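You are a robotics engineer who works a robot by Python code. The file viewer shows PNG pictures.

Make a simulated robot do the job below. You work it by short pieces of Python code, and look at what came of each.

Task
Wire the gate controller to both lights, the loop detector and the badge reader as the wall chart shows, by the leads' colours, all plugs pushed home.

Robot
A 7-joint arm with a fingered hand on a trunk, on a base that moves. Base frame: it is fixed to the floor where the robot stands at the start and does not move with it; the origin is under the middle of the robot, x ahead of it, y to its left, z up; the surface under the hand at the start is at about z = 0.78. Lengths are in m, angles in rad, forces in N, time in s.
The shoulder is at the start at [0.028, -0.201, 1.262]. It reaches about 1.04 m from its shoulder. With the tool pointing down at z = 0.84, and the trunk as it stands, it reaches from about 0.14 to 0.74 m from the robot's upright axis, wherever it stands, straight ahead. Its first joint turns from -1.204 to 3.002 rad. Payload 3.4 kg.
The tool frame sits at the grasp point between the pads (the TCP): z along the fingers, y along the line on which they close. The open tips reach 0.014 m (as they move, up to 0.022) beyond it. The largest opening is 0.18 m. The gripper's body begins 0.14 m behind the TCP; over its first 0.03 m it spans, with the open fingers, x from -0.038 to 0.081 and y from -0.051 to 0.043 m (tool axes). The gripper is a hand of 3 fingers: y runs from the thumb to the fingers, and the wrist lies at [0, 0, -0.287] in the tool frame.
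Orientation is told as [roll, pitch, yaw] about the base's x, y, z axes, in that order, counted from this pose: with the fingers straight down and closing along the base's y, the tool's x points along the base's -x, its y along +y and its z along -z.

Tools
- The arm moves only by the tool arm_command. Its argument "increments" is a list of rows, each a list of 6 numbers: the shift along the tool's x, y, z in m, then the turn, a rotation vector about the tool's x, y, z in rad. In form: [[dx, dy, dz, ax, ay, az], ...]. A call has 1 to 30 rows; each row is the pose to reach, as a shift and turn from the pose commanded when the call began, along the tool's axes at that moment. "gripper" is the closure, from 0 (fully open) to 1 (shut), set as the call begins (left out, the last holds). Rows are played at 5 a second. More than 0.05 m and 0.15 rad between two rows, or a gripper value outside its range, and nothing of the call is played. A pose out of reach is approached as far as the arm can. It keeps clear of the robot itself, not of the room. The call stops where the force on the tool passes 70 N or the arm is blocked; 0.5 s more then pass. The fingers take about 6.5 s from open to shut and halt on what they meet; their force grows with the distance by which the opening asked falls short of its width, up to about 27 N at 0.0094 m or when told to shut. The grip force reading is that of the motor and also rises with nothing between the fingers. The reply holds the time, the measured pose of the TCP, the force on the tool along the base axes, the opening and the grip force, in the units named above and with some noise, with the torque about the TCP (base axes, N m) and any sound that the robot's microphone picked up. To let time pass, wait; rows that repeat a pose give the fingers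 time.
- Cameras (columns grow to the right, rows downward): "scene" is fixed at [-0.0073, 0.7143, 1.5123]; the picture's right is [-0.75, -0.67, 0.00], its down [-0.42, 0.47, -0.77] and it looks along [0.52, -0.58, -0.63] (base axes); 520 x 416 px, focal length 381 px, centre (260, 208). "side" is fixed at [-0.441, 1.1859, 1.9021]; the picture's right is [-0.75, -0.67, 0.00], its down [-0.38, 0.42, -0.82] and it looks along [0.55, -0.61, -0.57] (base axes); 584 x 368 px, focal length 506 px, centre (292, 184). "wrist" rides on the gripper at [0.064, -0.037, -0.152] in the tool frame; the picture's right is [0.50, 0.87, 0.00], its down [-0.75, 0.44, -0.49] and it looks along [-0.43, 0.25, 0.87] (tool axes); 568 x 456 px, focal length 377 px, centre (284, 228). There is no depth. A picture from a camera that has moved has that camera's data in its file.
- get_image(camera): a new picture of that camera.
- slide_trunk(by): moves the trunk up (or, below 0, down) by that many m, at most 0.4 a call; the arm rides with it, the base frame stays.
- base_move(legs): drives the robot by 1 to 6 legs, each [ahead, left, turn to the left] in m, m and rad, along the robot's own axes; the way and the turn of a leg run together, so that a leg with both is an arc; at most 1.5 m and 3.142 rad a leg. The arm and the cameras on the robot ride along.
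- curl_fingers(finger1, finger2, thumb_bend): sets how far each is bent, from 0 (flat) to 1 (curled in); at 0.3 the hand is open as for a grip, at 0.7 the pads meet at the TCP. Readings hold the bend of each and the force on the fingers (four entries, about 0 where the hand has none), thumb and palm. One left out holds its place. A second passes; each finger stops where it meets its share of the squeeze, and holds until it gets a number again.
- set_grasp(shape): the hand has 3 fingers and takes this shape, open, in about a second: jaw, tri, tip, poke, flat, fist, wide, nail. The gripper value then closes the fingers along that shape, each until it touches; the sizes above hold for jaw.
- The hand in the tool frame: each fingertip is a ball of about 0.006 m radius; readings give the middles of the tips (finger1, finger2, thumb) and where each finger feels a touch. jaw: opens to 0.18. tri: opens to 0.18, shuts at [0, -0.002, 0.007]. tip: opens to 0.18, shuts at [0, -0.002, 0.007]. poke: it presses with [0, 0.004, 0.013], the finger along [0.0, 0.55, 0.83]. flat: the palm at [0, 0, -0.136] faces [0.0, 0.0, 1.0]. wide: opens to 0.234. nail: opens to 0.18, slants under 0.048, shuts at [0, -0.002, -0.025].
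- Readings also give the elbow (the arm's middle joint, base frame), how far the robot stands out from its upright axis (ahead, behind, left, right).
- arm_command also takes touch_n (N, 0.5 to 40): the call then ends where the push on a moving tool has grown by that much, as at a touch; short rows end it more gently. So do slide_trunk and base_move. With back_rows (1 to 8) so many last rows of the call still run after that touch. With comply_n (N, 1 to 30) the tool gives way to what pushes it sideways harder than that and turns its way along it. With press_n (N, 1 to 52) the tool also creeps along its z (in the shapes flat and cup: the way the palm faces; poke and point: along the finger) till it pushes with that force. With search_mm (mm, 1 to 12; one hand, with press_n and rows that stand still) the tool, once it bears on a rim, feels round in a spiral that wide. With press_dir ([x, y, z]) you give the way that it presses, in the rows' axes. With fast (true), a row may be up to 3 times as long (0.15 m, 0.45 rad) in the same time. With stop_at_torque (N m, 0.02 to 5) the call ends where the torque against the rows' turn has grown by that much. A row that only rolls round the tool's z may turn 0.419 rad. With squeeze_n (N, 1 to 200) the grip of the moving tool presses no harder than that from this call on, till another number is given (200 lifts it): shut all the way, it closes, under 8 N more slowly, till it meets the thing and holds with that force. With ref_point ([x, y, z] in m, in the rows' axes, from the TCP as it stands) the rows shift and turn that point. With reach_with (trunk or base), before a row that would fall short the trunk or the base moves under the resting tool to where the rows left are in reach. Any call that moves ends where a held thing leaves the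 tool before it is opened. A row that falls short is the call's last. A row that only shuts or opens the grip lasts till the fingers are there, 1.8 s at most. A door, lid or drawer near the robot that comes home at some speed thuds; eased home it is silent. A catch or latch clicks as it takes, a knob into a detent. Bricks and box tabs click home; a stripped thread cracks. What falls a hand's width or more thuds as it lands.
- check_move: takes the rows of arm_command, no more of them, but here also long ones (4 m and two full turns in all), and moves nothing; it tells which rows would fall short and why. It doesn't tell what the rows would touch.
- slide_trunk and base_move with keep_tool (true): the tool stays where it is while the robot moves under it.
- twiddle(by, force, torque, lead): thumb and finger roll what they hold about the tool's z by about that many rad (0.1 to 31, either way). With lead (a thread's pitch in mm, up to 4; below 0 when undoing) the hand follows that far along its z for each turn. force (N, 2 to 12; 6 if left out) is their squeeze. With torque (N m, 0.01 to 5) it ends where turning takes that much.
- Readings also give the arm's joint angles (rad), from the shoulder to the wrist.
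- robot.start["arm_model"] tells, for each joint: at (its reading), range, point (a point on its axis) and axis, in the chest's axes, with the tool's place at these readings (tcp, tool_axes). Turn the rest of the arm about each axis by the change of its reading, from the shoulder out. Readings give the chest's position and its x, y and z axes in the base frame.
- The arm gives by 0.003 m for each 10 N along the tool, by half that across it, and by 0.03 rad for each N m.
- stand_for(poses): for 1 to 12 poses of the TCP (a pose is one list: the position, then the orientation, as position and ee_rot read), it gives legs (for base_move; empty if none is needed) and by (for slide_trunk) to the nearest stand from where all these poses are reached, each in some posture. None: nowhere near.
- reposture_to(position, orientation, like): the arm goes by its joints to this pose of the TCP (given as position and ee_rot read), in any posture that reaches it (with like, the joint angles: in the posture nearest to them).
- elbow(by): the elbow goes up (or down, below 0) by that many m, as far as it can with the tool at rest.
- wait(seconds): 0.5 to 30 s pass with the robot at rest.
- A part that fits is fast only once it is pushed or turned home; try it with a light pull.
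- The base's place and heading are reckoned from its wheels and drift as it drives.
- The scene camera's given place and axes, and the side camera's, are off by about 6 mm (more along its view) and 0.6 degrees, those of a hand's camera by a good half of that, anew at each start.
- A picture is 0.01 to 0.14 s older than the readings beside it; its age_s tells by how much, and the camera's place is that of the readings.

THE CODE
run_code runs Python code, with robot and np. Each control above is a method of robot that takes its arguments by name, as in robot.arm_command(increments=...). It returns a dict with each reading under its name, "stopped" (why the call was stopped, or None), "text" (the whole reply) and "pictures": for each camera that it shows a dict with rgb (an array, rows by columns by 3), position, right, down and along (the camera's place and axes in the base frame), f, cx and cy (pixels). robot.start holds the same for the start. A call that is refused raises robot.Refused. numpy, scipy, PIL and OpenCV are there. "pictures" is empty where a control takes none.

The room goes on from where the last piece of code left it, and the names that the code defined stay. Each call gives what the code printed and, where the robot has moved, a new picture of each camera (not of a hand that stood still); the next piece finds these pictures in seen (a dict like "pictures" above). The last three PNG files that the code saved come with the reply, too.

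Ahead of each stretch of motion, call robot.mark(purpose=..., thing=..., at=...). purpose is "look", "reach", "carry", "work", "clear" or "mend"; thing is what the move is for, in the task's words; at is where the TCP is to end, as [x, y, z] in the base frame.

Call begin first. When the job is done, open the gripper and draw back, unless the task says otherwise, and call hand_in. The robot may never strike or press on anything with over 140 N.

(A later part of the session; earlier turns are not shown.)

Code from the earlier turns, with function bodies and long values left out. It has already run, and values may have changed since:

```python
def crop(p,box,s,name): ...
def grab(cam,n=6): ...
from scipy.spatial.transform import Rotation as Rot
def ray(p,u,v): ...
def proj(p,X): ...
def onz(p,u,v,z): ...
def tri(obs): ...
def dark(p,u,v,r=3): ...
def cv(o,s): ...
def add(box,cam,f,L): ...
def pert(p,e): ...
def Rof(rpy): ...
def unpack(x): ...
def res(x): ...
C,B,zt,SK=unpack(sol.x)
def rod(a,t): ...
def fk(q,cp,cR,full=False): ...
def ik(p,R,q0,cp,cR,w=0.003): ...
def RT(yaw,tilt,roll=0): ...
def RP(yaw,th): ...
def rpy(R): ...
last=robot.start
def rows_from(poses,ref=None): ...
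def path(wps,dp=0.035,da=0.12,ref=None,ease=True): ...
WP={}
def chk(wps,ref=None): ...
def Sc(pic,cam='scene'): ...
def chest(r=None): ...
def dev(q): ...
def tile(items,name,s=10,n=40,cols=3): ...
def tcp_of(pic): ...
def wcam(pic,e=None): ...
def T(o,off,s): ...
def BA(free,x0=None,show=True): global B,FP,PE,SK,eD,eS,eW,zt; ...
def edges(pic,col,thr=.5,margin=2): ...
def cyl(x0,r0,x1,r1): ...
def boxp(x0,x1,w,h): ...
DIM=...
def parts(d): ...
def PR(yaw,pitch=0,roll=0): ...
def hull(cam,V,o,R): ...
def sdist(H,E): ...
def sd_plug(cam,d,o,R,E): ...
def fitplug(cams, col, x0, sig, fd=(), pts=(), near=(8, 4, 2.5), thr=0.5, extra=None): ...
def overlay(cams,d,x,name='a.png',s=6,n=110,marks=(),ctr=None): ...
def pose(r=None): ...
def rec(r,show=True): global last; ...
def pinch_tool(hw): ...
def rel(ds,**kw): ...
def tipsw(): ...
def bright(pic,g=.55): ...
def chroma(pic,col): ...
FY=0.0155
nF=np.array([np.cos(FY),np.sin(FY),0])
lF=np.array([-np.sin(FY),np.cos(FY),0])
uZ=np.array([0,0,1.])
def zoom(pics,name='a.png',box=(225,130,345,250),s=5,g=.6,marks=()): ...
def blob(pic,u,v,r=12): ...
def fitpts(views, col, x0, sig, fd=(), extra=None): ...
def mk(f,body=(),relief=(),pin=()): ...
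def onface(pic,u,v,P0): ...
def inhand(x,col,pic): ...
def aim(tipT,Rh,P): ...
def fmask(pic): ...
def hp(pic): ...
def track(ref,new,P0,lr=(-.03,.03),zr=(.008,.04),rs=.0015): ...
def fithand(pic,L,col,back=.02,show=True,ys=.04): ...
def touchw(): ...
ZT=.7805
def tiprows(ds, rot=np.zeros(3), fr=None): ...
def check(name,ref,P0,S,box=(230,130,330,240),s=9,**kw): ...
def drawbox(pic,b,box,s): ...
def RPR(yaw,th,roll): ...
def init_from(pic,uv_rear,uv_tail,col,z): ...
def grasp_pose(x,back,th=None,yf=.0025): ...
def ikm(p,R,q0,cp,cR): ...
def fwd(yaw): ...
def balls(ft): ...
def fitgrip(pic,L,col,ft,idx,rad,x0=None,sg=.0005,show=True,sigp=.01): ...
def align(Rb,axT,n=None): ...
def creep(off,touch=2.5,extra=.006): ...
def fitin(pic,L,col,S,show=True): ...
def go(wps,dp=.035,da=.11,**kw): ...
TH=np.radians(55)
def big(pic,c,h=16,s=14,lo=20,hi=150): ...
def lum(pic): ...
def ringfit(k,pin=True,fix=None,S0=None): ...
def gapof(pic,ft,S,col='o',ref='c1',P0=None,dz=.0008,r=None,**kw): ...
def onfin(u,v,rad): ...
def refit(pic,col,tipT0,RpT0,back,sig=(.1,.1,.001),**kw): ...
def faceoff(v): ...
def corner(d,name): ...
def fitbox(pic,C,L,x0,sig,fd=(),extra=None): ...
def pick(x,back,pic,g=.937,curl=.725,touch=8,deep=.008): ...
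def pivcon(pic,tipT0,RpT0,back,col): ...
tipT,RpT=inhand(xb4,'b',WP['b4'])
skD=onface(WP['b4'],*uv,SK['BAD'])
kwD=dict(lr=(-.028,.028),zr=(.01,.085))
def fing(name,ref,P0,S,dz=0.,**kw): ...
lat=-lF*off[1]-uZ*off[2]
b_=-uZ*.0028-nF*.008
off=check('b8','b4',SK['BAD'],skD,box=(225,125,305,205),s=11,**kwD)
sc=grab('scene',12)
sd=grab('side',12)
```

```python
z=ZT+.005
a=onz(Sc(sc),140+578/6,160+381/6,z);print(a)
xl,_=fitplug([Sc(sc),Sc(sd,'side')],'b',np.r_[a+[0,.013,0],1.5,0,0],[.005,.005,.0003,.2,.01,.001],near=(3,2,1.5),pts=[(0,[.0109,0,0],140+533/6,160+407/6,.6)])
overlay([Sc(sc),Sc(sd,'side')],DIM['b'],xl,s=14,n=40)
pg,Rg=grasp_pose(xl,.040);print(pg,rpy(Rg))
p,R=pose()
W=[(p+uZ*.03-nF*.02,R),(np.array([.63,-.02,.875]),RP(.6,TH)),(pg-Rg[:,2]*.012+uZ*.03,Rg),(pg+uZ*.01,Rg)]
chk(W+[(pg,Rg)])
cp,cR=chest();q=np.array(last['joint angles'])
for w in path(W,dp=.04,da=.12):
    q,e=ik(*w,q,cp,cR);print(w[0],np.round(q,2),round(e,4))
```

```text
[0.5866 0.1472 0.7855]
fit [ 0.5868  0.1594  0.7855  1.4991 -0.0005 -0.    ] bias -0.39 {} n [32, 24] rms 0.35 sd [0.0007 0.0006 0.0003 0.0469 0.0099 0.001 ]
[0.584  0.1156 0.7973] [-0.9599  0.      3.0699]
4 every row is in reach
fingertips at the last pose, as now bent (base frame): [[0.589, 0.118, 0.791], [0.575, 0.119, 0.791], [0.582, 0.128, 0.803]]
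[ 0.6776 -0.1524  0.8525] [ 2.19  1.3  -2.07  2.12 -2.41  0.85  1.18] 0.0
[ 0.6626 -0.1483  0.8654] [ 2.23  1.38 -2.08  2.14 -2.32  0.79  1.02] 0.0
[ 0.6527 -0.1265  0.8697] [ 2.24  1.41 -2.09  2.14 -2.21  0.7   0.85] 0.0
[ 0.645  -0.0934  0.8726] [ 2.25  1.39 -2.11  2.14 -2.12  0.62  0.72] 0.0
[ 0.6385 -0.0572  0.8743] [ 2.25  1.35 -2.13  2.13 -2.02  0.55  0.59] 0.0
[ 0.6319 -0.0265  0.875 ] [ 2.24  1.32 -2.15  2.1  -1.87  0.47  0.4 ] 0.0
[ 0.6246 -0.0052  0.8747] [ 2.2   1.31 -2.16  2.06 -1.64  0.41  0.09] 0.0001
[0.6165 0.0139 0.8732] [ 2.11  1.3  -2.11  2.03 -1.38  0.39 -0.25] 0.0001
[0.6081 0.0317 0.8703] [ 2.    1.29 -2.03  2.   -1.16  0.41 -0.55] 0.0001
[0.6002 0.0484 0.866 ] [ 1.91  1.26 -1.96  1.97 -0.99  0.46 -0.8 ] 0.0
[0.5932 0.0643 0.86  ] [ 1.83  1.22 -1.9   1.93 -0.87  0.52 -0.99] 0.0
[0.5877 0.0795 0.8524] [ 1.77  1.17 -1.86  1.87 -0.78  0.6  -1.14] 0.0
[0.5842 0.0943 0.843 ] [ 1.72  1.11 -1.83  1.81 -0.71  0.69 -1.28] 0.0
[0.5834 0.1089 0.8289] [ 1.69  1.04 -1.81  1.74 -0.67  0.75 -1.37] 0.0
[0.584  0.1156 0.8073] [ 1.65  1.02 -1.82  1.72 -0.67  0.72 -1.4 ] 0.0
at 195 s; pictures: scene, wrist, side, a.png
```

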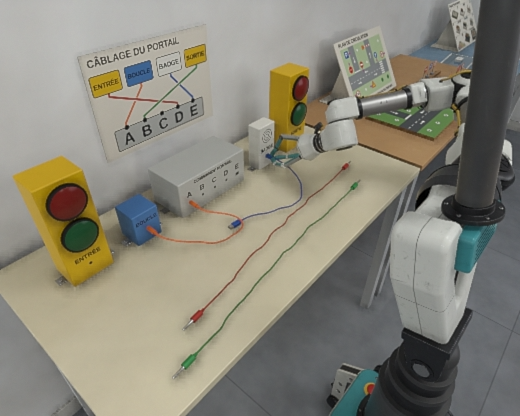

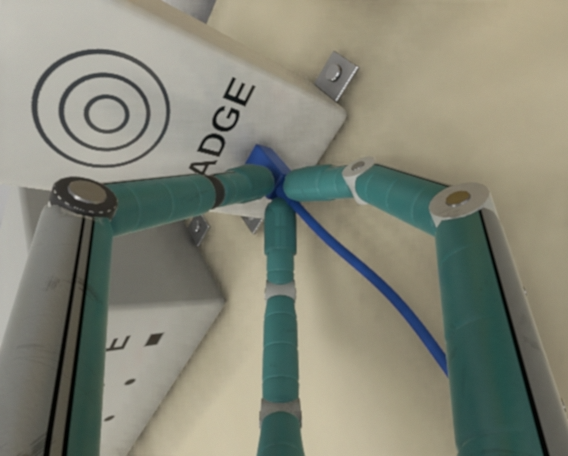

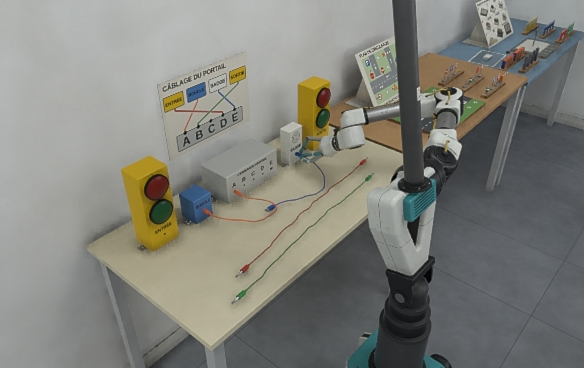

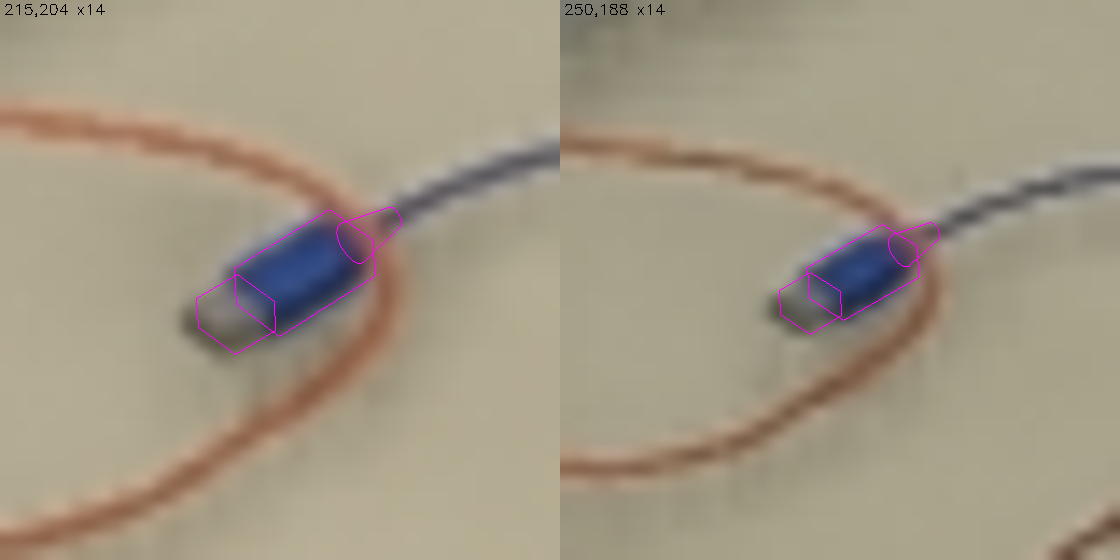

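```python
p,R=pose()
robot.mark(purpose='clear',thing='blue plug in the badge reader',at=[float(a) for a in p+uZ*.03-nF*.02])
rel([[0,0,0],uZ*.008-nF*.003,uZ*.03-nF*.02],gripper=.86)
robot.mark(purpose='reach',thing='blue lead, free plug',at=[float(a) for a in pg])
go([(np.array([.63,-.02,.875]),RP(.6,TH)),(pg-Rg[:,2]*.012+uZ*.03,Rg),(pg+uZ*.009,Rg)],da=.10)
WP['b9']=grab('wrist',20)
zoom([WP['b9']],box=(215,95,345,225),s=8,g=.5)
```

```text
TCP [ 0.6682 -0.1538  0.8611] [-0.956   0.0023  1.5861] {'stopped': None, 't': 196.5, 'wrist_force': [-1.0, -0.1, -0.7], 'moment': [0.02, 0.01, 0.0], 'gripper_width': 0.0255, 'grasp_force': 0.0, 'bend': [0.64, 0.64, 0.64], 'finger forces': [0.1, 0.1, 0.0, 0.0, 0.0, 0.0], 'fingertips': [[0.0167, 0.01, 0.0077], [-0.0166, 0.01, 0.0079], [-0.0001, -0.019, 0.0071]], 'joint angles': [2.201, 1.318, -2.044, 2.161, -2.381, 0.895, 1.161], 'elbow': [0.197, -0.4117, 1.1193]}
TCP [0.5823 0.1152 0.8067] [-0.9612  0.0021  3.0783] {'stopped': None, 't': 200.4, 'wrist_force': [-0.4, 0.3, 0.7], 'moment': [0.0, 0.0, -0.01], 'gripper_width': 0.0255, 'grasp_force': 0.0, 'bend': [0.64, 0.64, 0.64], 'finger forces': [0.0, 0.0, 0.0, 0.0, 0.1, 0.0], 'fingertips': [[0.0167, 0.01, 0.0077], [-0.0166, 0.01, 0.0079], [-0.0001, -0.019, 0.0071]], 'joint angles': [1.677, 1.018, -1.84, 1.742, -0.67, 0.71, -1.391], 'elbow': [0.3077, -0.3601, 1.0452]}
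at 200 s; pictures: scene, wrist, side, a.png
```

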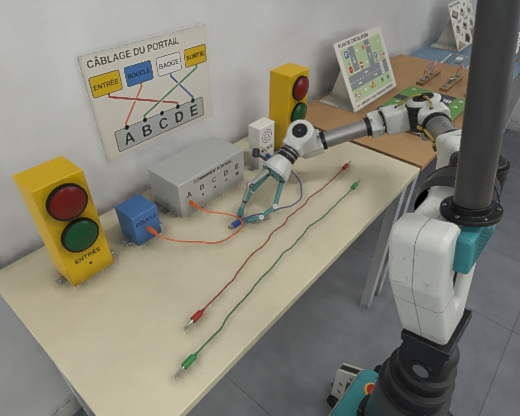

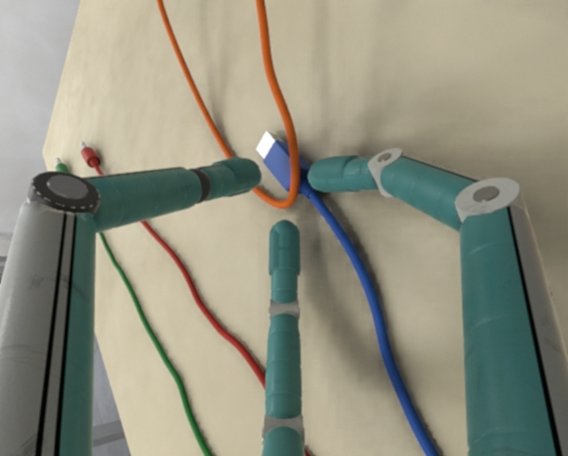

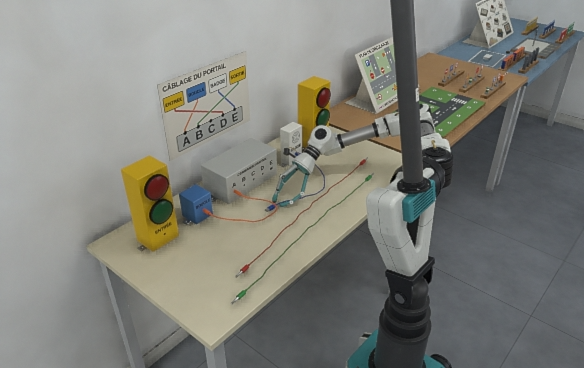

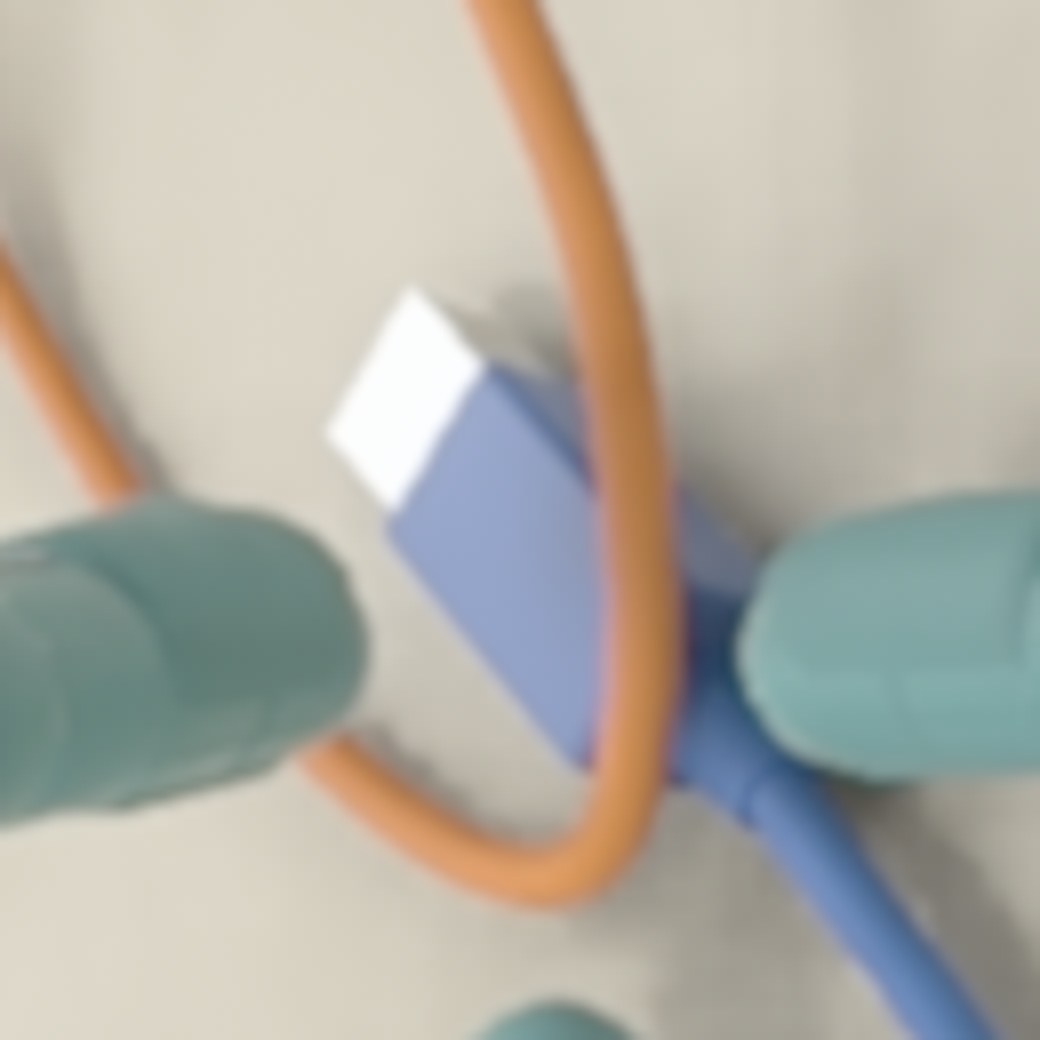

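```python
f=T((215,95),(0,0),8)
C={k:np.array(f(*v)) for k,v in dict(bfrt=(493,359),bflt=(384,530),brlt=(578,768),nfrt=(412,284),nflt=(324,432)).items()}
L=mk(f,body=[(440,442),(450,612),(520,698),(550,376),(690,492),(750,556),(680,786)],relief=[(715,800),(752,826),(815,780)],pin=[(367,358),(356,474)])
xb9,_=fitbox(WP['b9'],C,L,xl,[.005,.005,.005,.2,.01,.05],extra=lambda o,R,d:[(o[2]-d['h']/2-ZT+.0003)/.0003])
overlay([wcam(WP['b9'])],DIM['b'],xb9,s=8,n=120)
from scipy.interpolate import splprep,splev
fs=T((205,200),(0,0),16);Q=np.array([fs(*a) for a in [(150,198),(300,220),(420,242),(500,270),(555,305),(590,348),(606,400),(590,455),(540,500),(470,545),(380,600),(300,645)]]);Q=np.array(splev(np.linspace(0,1,600),splprep(Q.T,s=0)[0])).T
cs=Sc(sc);cw=wcam(WP['b9']);Rp=PR(*xb9[3:])
for uv in [(560,150),(612,330),(635,480),(645,600),(640,700),(622,800),(590,860),(530,880),(450,855),(350,780)]:
    d=ray(cw,*f(*uv));ts=np.arange(.14,.23,.0002);X=cw['position']+ts[:,None]*d;U=proj(cs,X);D=np.linalg.norm(U[:,None]-Q[None],axis=2).min(1)
    ii=[i for i in range(1,len(D)-1) if D[i]<D[i-1] and D[i]<=D[i+1] and D[i]<.5];print(uv,[np.round(Rp.T@(X[i]-xb9[:3])*1e3,1) for i in ii])
p,R=pose();print([Rp.T@(p+R@a-xb9[:3]) for a in balls(last['fingertips'])])
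```

```text
fit [ 0.5887  0.1582  0.7856  1.4919  0.0086 -0.0151] {} rms 0.49 sd [0.0002 0.0004 0.0003 0.0055 0.0083 0.0208]
(560, 150) [array([-10.4, -24.3,  17.5])]
(612, 330) [array([-17.8, -17.6,  13.6])]
(635, 480) [array([-22.8, -11.1,  10.5])]
(645, 600) [array([-25.9,  -5.1,   7.4])]
(640, 700) [array([-27.4,   0.8,   4.5]), array([ -4.1,  13.2, -21.7])]
(622, 800) [array([-27.2,   8.3,   0.5]), array([-12.7,  16.9, -16.3])]
(590, 860) [array([-24.4,  14.9,  -3.3]), array([-24.2,  15.1,  -3.6]), array([-21.8,  16.6,  -6.4]), array([-19.2,  18.2,  -9.3]), array([-18.9,  18.4,  -9.8]), array([-18.6,  18.6, -10. ])]
(530, 880) [array([-21.1,  19.4,  -3.1]), array([-20.7,  19.6,  -3.5]), array([-20.4,  19.8,  -3.9]), array([-20.1,  20. ,  -4.2]), array([-19.8,  20.2,  -4.6])]
(450, 855) [array([-20.6,  18.7,   4.4]), array([-12.1,  24.2,  -4.7])]
(350, 780) [array([-18.9,  15.4,  14.1]), array([ 0. , 26.9, -4.4])]
[array([-0.0422, -0.0152,  0.0076]), array([-0.0426,  0.0208,  0.0079]), array([-0.0248,  0.0029,  0.0337])]
at 200 s; pictures: a.png
```

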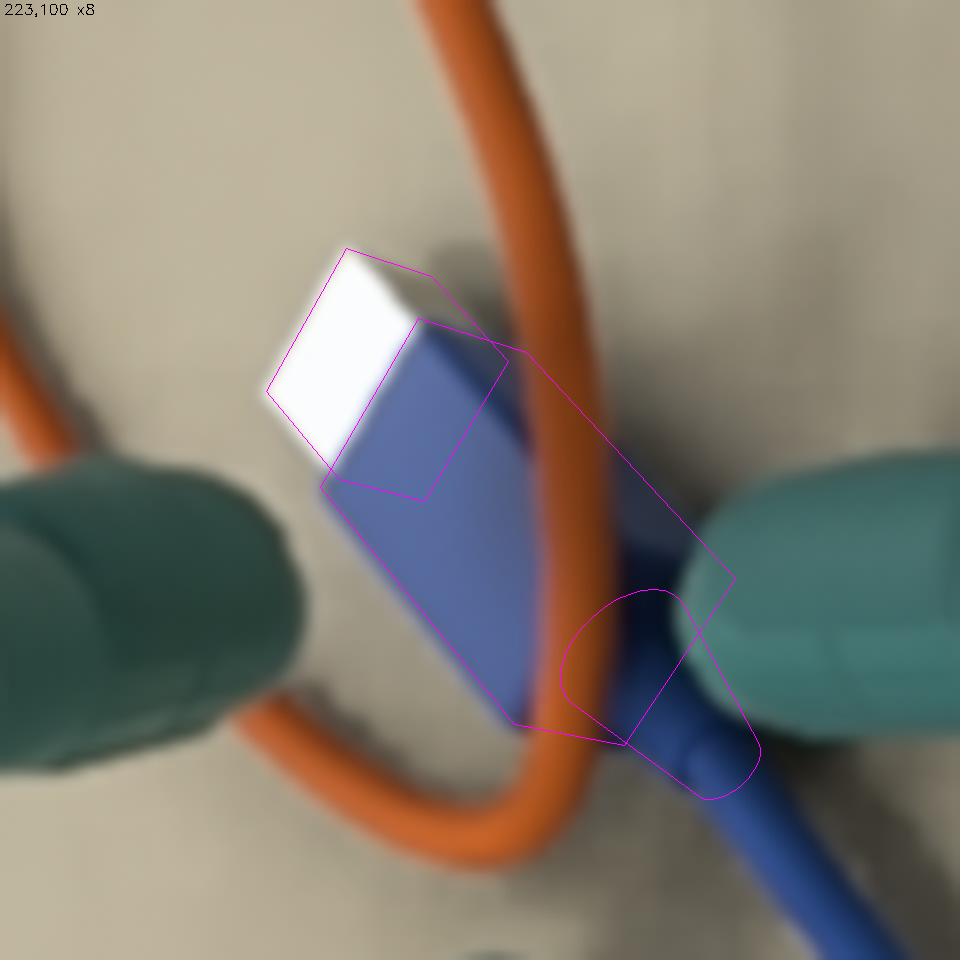

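```python
p,R=pose();b1=balls(last['fingertips'])[0];Rr=RPR(xb9[3],TH,.17);Rp=PR(xb9[3])
def at1(v,Rh=Rr): return xb9[:3]+Rp@(np.array(v)*1e-3)-Rh@b1,Rh
robot.mark(purpose='mend',thing='orange lead, hooked on the blue plug',at=[float(a) for a in at1([30,-16,26])[0]])
go([at1([-37,-16,4]),at1([-24,-16,3.5]),at1([-11,-16,4]),at1([-9,-16,15]),at1([-4,-16,26])],dp=.007,da=.07)
WP['b10']=grab('wrist',6);zoom([WP['b10']],box=(200,110,400,310),s=5,g=.6)
```

```text
TCP [0.5896 0.1536 0.8274] [-0.9611 -0.1691  3.0585] {'stopped': None, 't': 202.9, 'wrist_force': [0.0, 0.3, 0.3], 'moment': [0.02, 0.0, -0.03], 'gripper_width': 0.0255, 'grasp_force': 0.0, 'bend': [0.64, 0.64, 0.64], 'finger forces': [0.0, 0.0, 0.1, 0.0, 0.0, 0.0], 'fingertips': [[0.0167, 0.01, 0.0077], [-0.0166, 0.01, 0.0079], [-0.0001, -0.019, 0.0071]], 'joint angles': [1.737, 0.901, -1.868, 1.667, -0.599, 0.773, -1.223], 'elbow': [0.3436, -0.3278, 1.0577]}
at 203 s; pictures: scene, wrist, side, a.png
```

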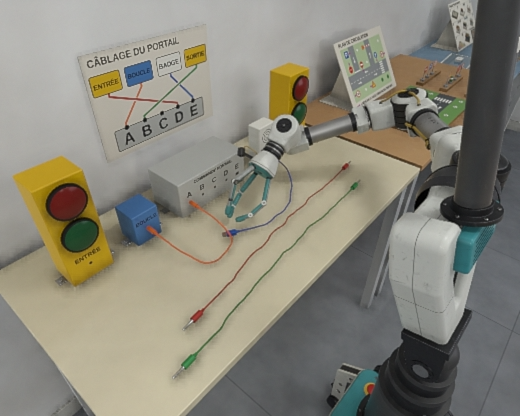

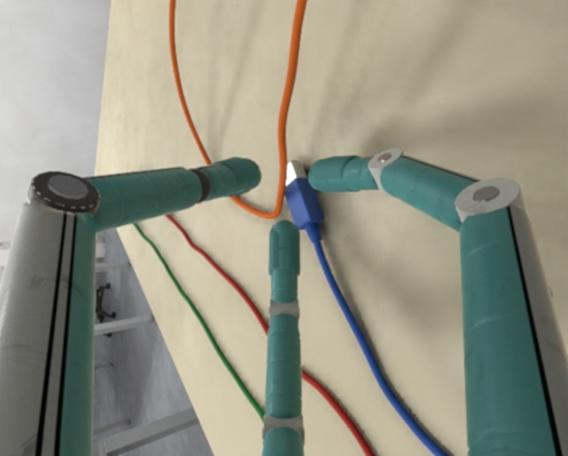

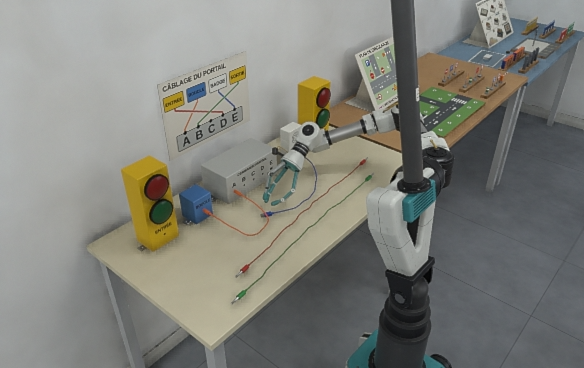

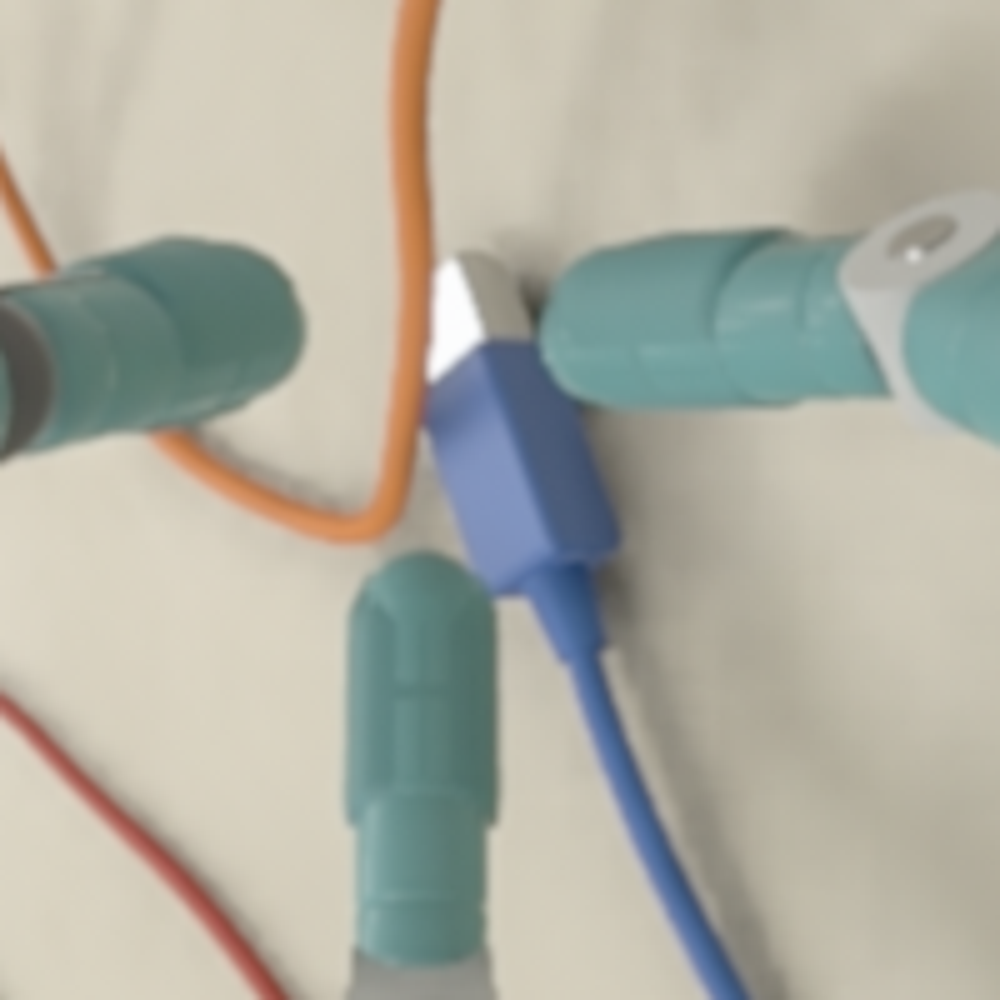

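```python
WP['b10']=grab('wrist',20);sc=grab('scene',12);sd=grab('side',12);crop(sc,(200,200,270,260),14,'c.png')
f=T((200,110),(0,0),5)
C={k:np.array(f(*v)) for k,v in dict(bfrt=(484,340),brrt=(553,555),brlt=(490,597),brrb=(620,550),nfrt=(453,255)).items()}
L=mk(f,body=[(430,420),(460,515),(585,430),(608,500),(515,597),(455,366)],relief=[(565,660),(605,648),(590,570)],pin=[(440,272),(480,254),(515,290)])
a=onz(wcam(WP['b10']),*f(575,620),ZT+.005);b=onz(wcam(WP['b10']),*f(480,360),ZT+.005);print(a,b)
xb10,_=fitbox(WP['b10'],C,L,np.r_[b,np.arctan2(*(b-a)[1::-1]),0,0],[.02,.02,.02,.3,.3,.5])
overlay([wcam(WP['b10'])],DIM['b'],xb10,s=8,n=120);overlay([Sc(sc),Sc(sd,'side')],DIM['b'],xb10,s=14,n=40,name='b.png')
```

```text
[0.5605 0.1646 0.7855] [0.5766 0.1948 0.7855]
fit [ 0.5775  0.1924  0.787   0.9933  0.0582 -0.0658] {} rms 0.53 sd [0.0005 0.0009 0.0008 0.0172 0.018  0.0237]
at 203 s; pictures: c.png, a.png, b.png
```

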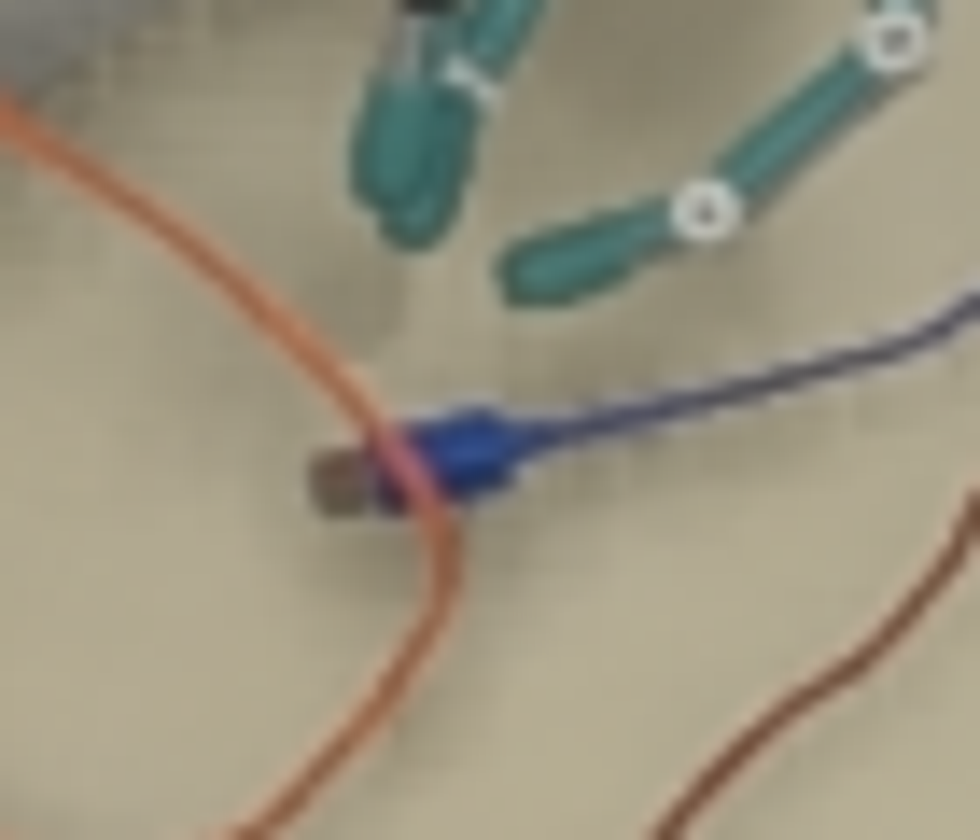

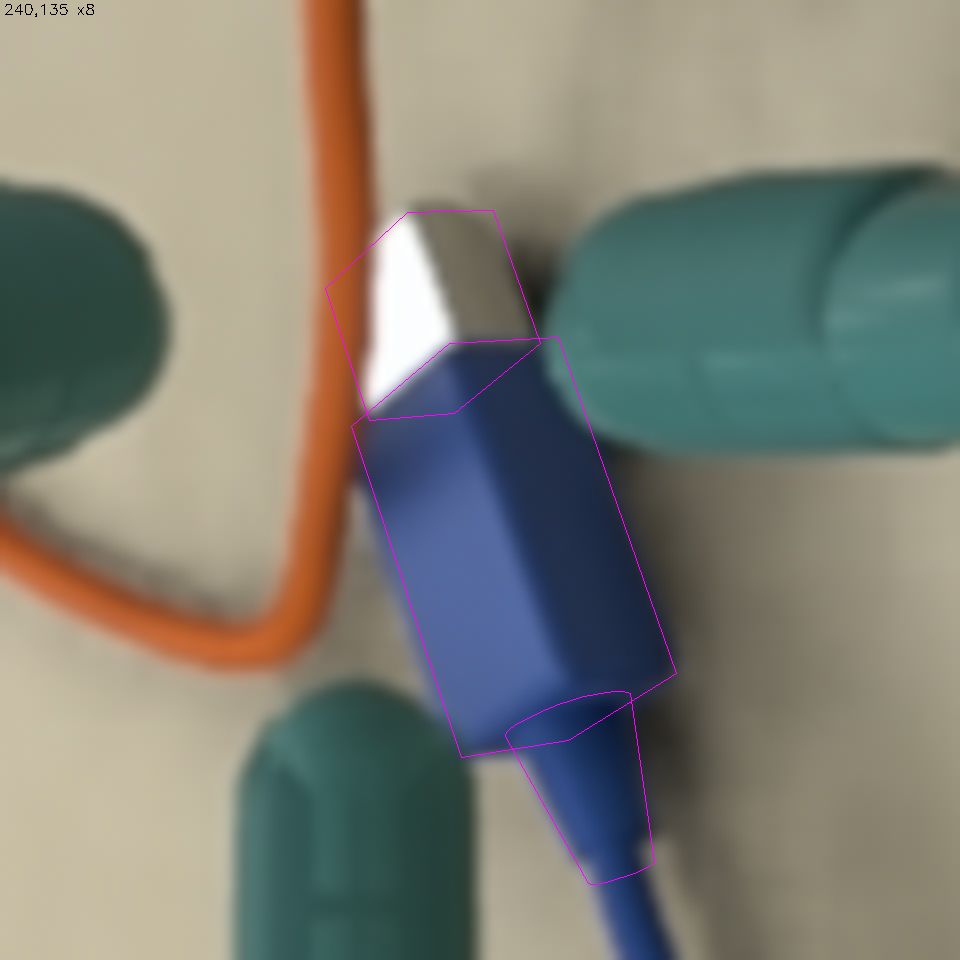

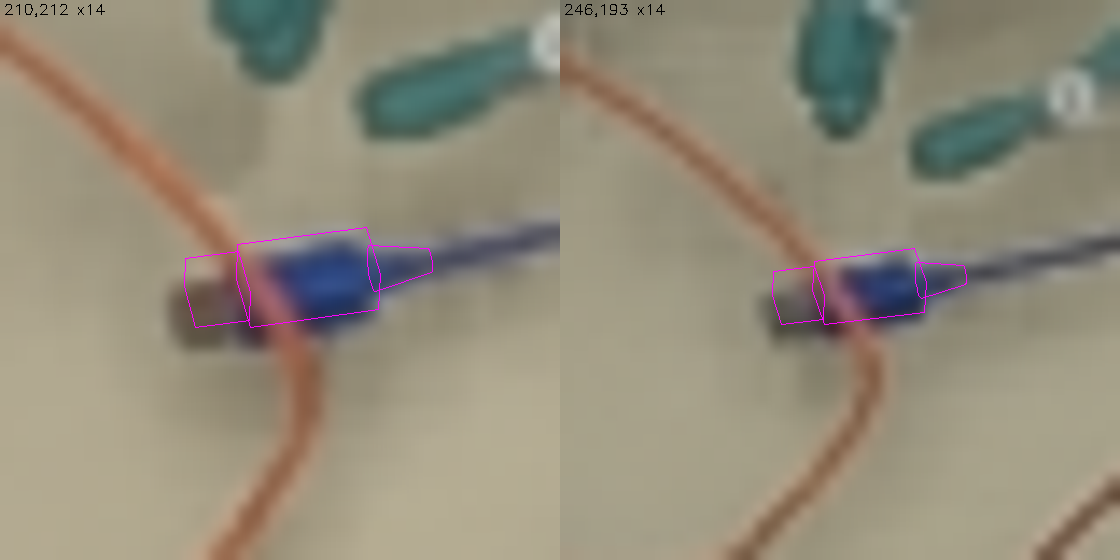

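```python
xb10,_=fitbox(WP['b10'],C,L,np.r_[xb10[:4],0,0],[.02,.02,.02,.3,.003,.003],extra=lambda o,R,d:[(o[2]-d['h']/2-ZT+.0003)/.0002])
pg,Rg=grasp_pose(xb10,.0305)
robot.mark(purpose='reach',thing='blue lead, free plug',at=[float(a) for a in pg])
go([(pg+uZ*.024-Rg[:,2]*.002,Rg),(pg+uZ*.007,Rg)],dp=.012,da=.09,gripper=.885)
WP['b11']=grab('wrist',20)
zoom([WP['b11']],box=(225,115,335,225),s=9,g=.6)
```

```text
fit [ 0.5762  0.1937  0.7854  1.0517  0.0023 -0.0009] {} rms 0.73 sd [0.0002 0.0003 0.0002 0.0093 0.0033 0.003 ]
TCP [0.5601 0.1643 0.8045] [-0.9602  0.0007  2.6162] {'stopped': None, 't': 205.6, 'wrist_force': [-0.9, 0.2, -0.3], 'moment': [0.0, 0.01, -0.01], 'gripper_width': 0.0204, 'grasp_force': 0.1, 'bend': [0.65, 0.65, 0.65], 'finger forces': [0.0, 0.1, 0.1, 0.0, 0.1, 0.0], 'fingertips': [[0.014, 0.0088, 0.0079], [-0.014, 0.0072, 0.0072], [0.0, -0.0167, 0.007]], 'joint angles': [2.204, 0.846, -2.567, 2.171, -0.627, -0.185, -0.983], 'elbow': [0.3372, -0.3233, 1.163]}
at 206 s; pictures: scene, wrist, side, a.png
```

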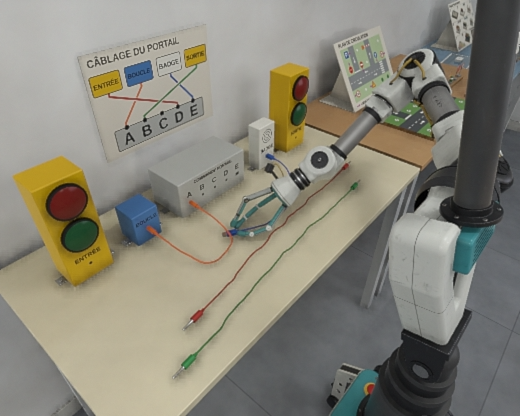

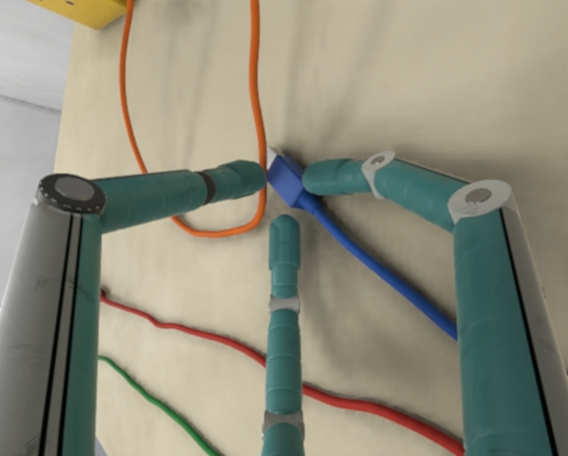

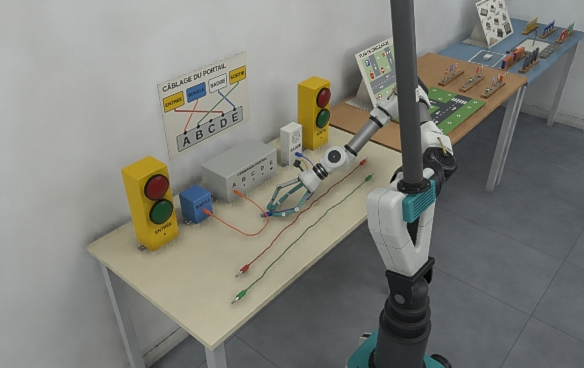

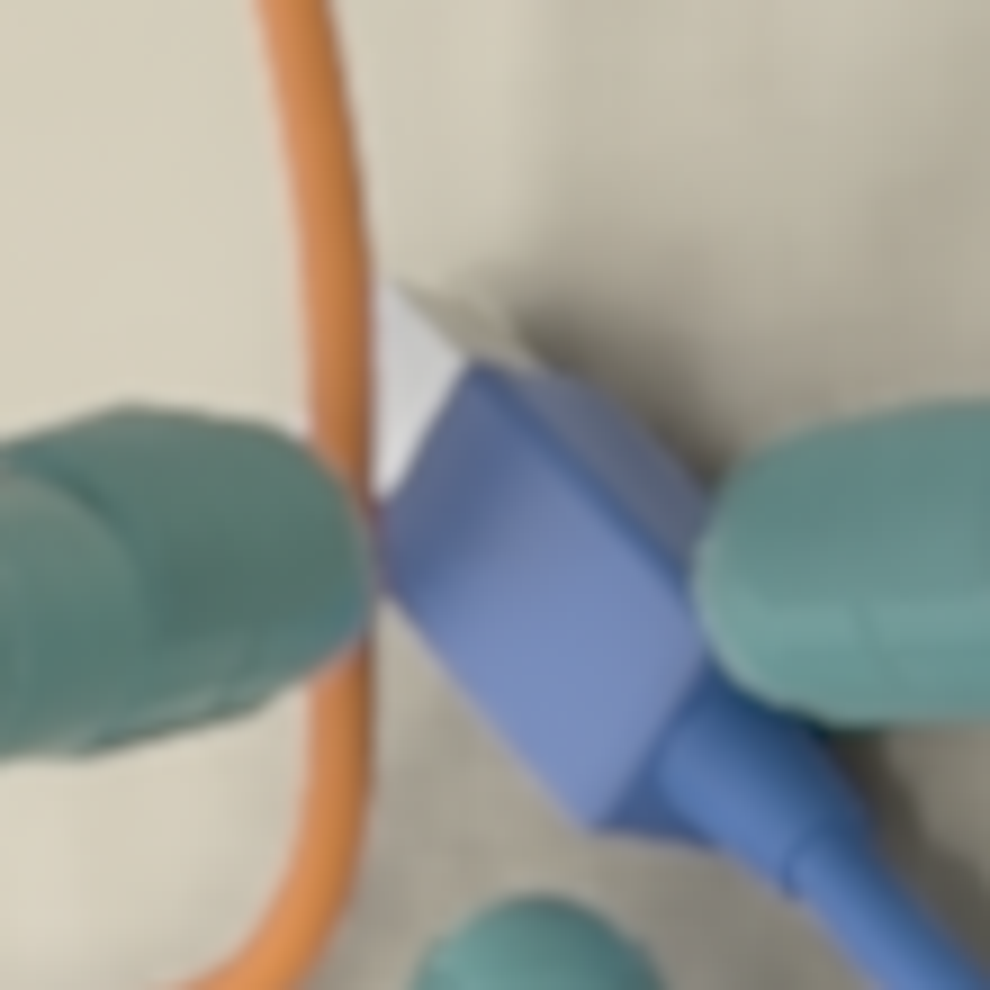

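```python
f=T((225,115),(0,0),9)
C={k:np.array(f(*v)) for k,v in dict(bfrt=(474,355),bfrb=(572,376),brrt=(716,640),brlt=(590,828),nfrt=(383,275)).items()}
L=mk(f,body=[(430,428),(392,490),(520,364),(640,436),(700,490),(420,630),(500,725),(650,838),(705,846)],relief=[(750,870),(790,897),(850,785),(872,830)],pin=[(430,278),(490,300)])
xb11,_=fitbox(WP['b11'],C,L,xb10,[.005,.005,.005,.2,.01,.05],extra=lambda o,R,d:[(o[2]-d['h']/2-ZT+.0003)/.0003])
overlay([wcam(WP['b11'])],DIM['b'],xb11,s=8,n=120)
pg,Rg=grasp_pose(xb11,.0305);print(pg-last['p'])
Rs_=RP(FY,TH);tgt=SK['E']-nF*.016-Rs_@tipT
W=[(pg-uZ*.006,Rg),(pg-PR(xb11[3])[:,0]*.05+uZ*.004,Rg),(np.array([.57,.05,.82]),RP(.5,TH)),(tgt,Rs_)]
chk(W)
cp,cR=chest();q=np.array(last['joint angles'])
for w in path(W,dp=.03,da=.1):
    q,e=ik(*w,q,cp,cR);print(w[0],np.round(q,2),round(e,4))
```

```text
fit [ 0.5772  0.1935  0.7856  1.0408  0.02   -0.0508] {} rms 0.54 sd [0.0001 0.0004 0.0003 0.0052 0.0094 0.0174]
[ 0.     -0.0006 -0.0072]
3 every row is in reach
fingertips at the last pose, as now bent (base frame): [[0.664, -0.017, 0.818], [0.663, 0.011, 0.819], [0.678, -0.003, 0.84]]
[0.5601 0.1635 0.7913] [ 2.11  0.9  -2.52  2.17 -0.54 -0.19 -1.14] 0.0001
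[0.5444 0.1408 0.7965] [ 2.1   1.01 -2.52  2.26 -0.3  -0.19 -1.46] 0.0002
[0.535  0.1162 0.8024] [ 2.11  1.13 -2.52  2.35 -0.06 -0.22 -1.76] 0.0001
[0.5373 0.1009 0.8065] [ 2.1   1.17 -2.52  2.41 -0.05 -0.33 -1.76] 0.0
[0.5421 0.0878 0.8101] [ 2.1   1.2  -2.51  2.44 -0.05 -0.43 -1.72] 0.0
[0.5489 0.0762 0.8134] [ 2.1   1.2  -2.52  2.46 -0.08 -0.52 -1.64] 0.0016
[0.5571 0.0654 0.8164] [ 2.09  1.18 -2.52  2.46 -0.11 -0.61 -1.55] 0.007
[0.5661 0.0547 0.819 ] [ 2.09  1.16 -2.52  2.46 -0.12 -0.69 -1.47] 0.0113
[0.5762 0.0435 0.8213] [ 2.09  1.13 -2.52  2.46 -0.11 -0.79 -1.4 ] 0.0142
[0.5902 0.0325 0.8235] [ 2.11  1.08 -2.52  2.46 -0.07 -0.89 -1.34] 0.0129
[0.6078 0.0219 0.8255] [ 2.13  1.02 -2.52  2.46 -0.   -1.   -1.27] 0.007
[0.6282 0.0116 0.8273] [ 2.14  0.97 -2.49  2.45  0.08 -1.1  -1.21] 0.0
[0.6507 0.0017 0.8287] [ 2.13  0.91 -2.45  2.41  0.16 -1.16 -1.16] 0.0
[ 0.6625 -0.0031  0.8293] [ 2.13  0.88 -2.43  2.38  0.2  -1.19 -1.14] 0.0
at 206 s; pictures: scene, wrist, side, a.png
```

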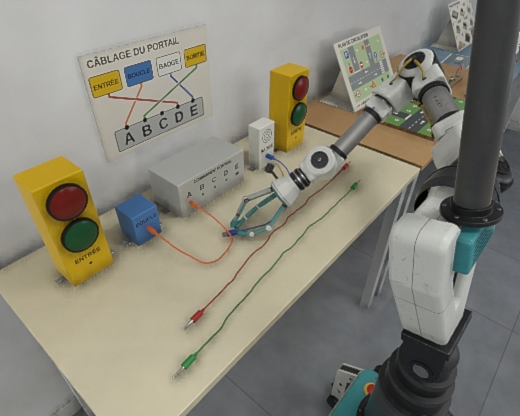

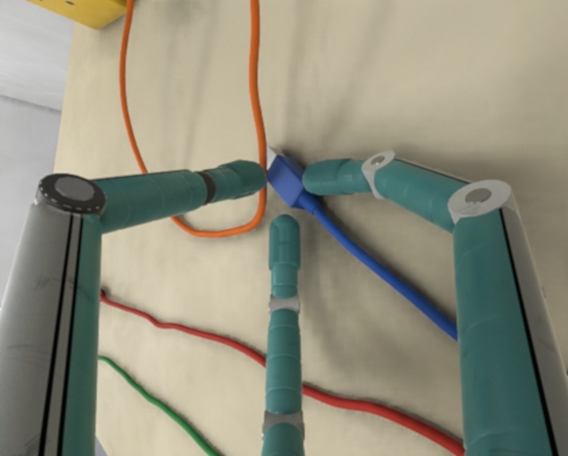

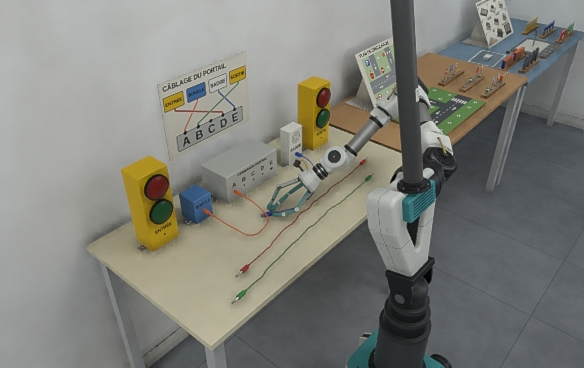

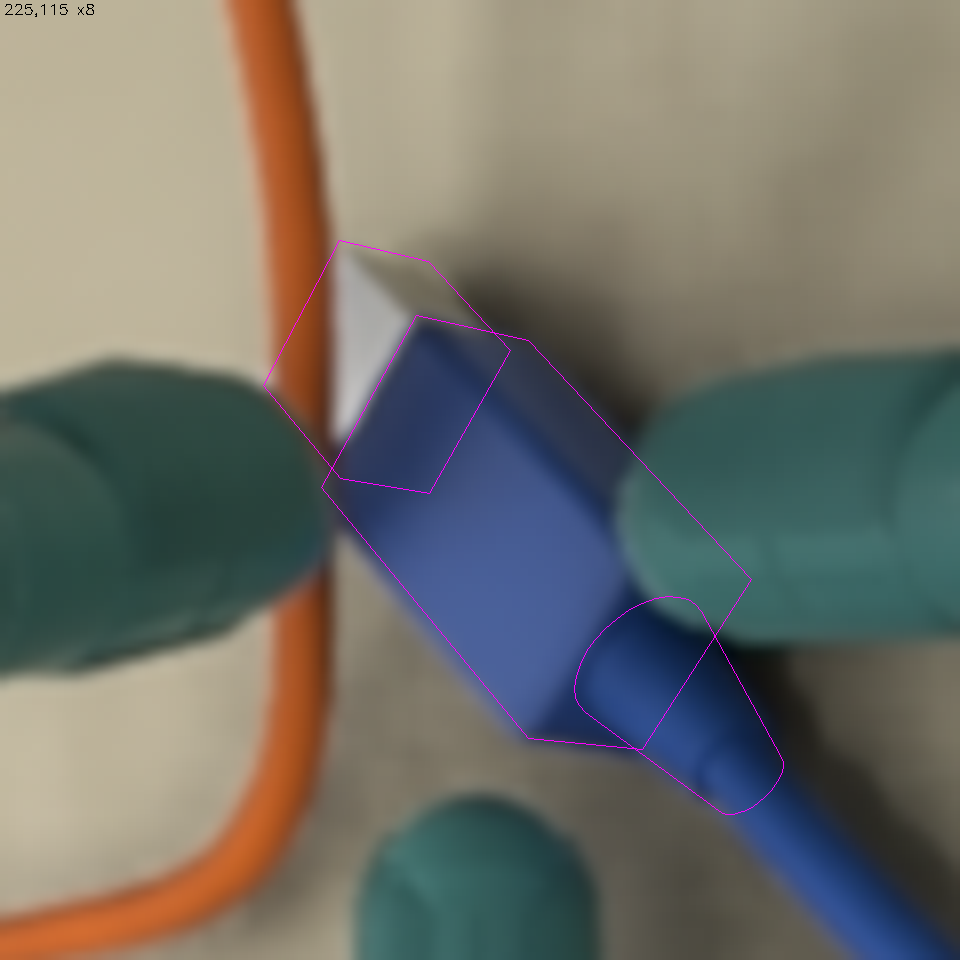

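```python
def jac(q,cp,cR):
    p,Rt,ps,ax=fk(q,cp,cR,True);return np.vstack([np.cross(ax,p-ps).T,ax.T]),ps
def selfmo(q,sgn,n=60,st=.08):
    cp,cR=chest();p0,R0=fk(q,cp,cR);prev=None
    for i in range(n):
        J,ps=jac(q,cp,cR);v=np.linalg.svd(J)[2][-1]
        if prev is None: v*=sgn*np.sign(jac(q+1e-3*v,cp,cR)[1][3][2]-ps[3][2])
        else: v*=np.sign(v@prev)
        prev=v;q=q+st*v
        for _ in range(2):
            p,R=fk(q,cp,cR);q=q+np.linalg.pinv(jac(q,cp,cR)[0])@np.r_[p0-p,Rot.from_matrix(R0@R.T).as_rotvec()]
        if i%5==0: print(np.round(q,2),np.round(ps[3],3))
q=np.array(last['joint angles']);selfmo(q,-1)
print(np.round(jac(q,*chest())[1],3))
```

```text
[ 2.19  0.85 -2.56  2.18 -0.58 -0.19 -1.04] [ 0.341 -0.32   1.162]
[ 2.13  0.9  -2.5   2.22 -0.33 -0.22 -1.34] [ 0.334 -0.331  1.144]
[ 2.06  0.94 -2.42  2.27 -0.08 -0.26 -1.62] [ 0.328 -0.34   1.124]
[ 1.96  0.98 -2.29  2.32  0.15 -0.32 -1.89] [ 0.32  -0.349  1.101]
[ 1.81  1.02 -2.12  2.35  0.35 -0.39 -2.13] [ 0.311 -0.357  1.073]
[ 1.63  1.05 -1.9   2.38  0.51 -0.48 -2.34] [ 0.3   -0.362  1.041]
[ 1.42  1.06 -1.65  2.4   0.64 -0.57 -2.5 ] [ 0.289 -0.364  1.006]
[ 1.2   1.03 -1.38  2.41  0.73 -0.68 -2.65] [ 0.277 -0.36   0.967]
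[ 0.98  0.97 -1.12  2.42  0.8  -0.8  -2.78] [ 0.264 -0.35   0.924]
[ 0.78  0.87 -0.86  2.43  0.85 -0.95 -2.91] [ 0.248 -0.328  0.873]
[ 0.61  0.71 -0.64  2.43  0.87 -1.14 -3.05] [ 0.23  -0.29   0.817]
[ 0.5   0.49 -0.46  2.43  0.86 -1.35 -3.2 ] [ 0.212 -0.229  0.763]
[[ 0.084  0.031  1.077]
 [ 0.084 -0.044  1.078]
 [ 0.154 -0.13   1.109]
 [ 0.341 -0.32   1.162]
 [ 0.397 -0.252  1.084]
 [ 0.44  -0.032  0.972]
 [ 0.463  0.007  0.941]]
at 206 s; pictures: none, as the robot has not moved
```

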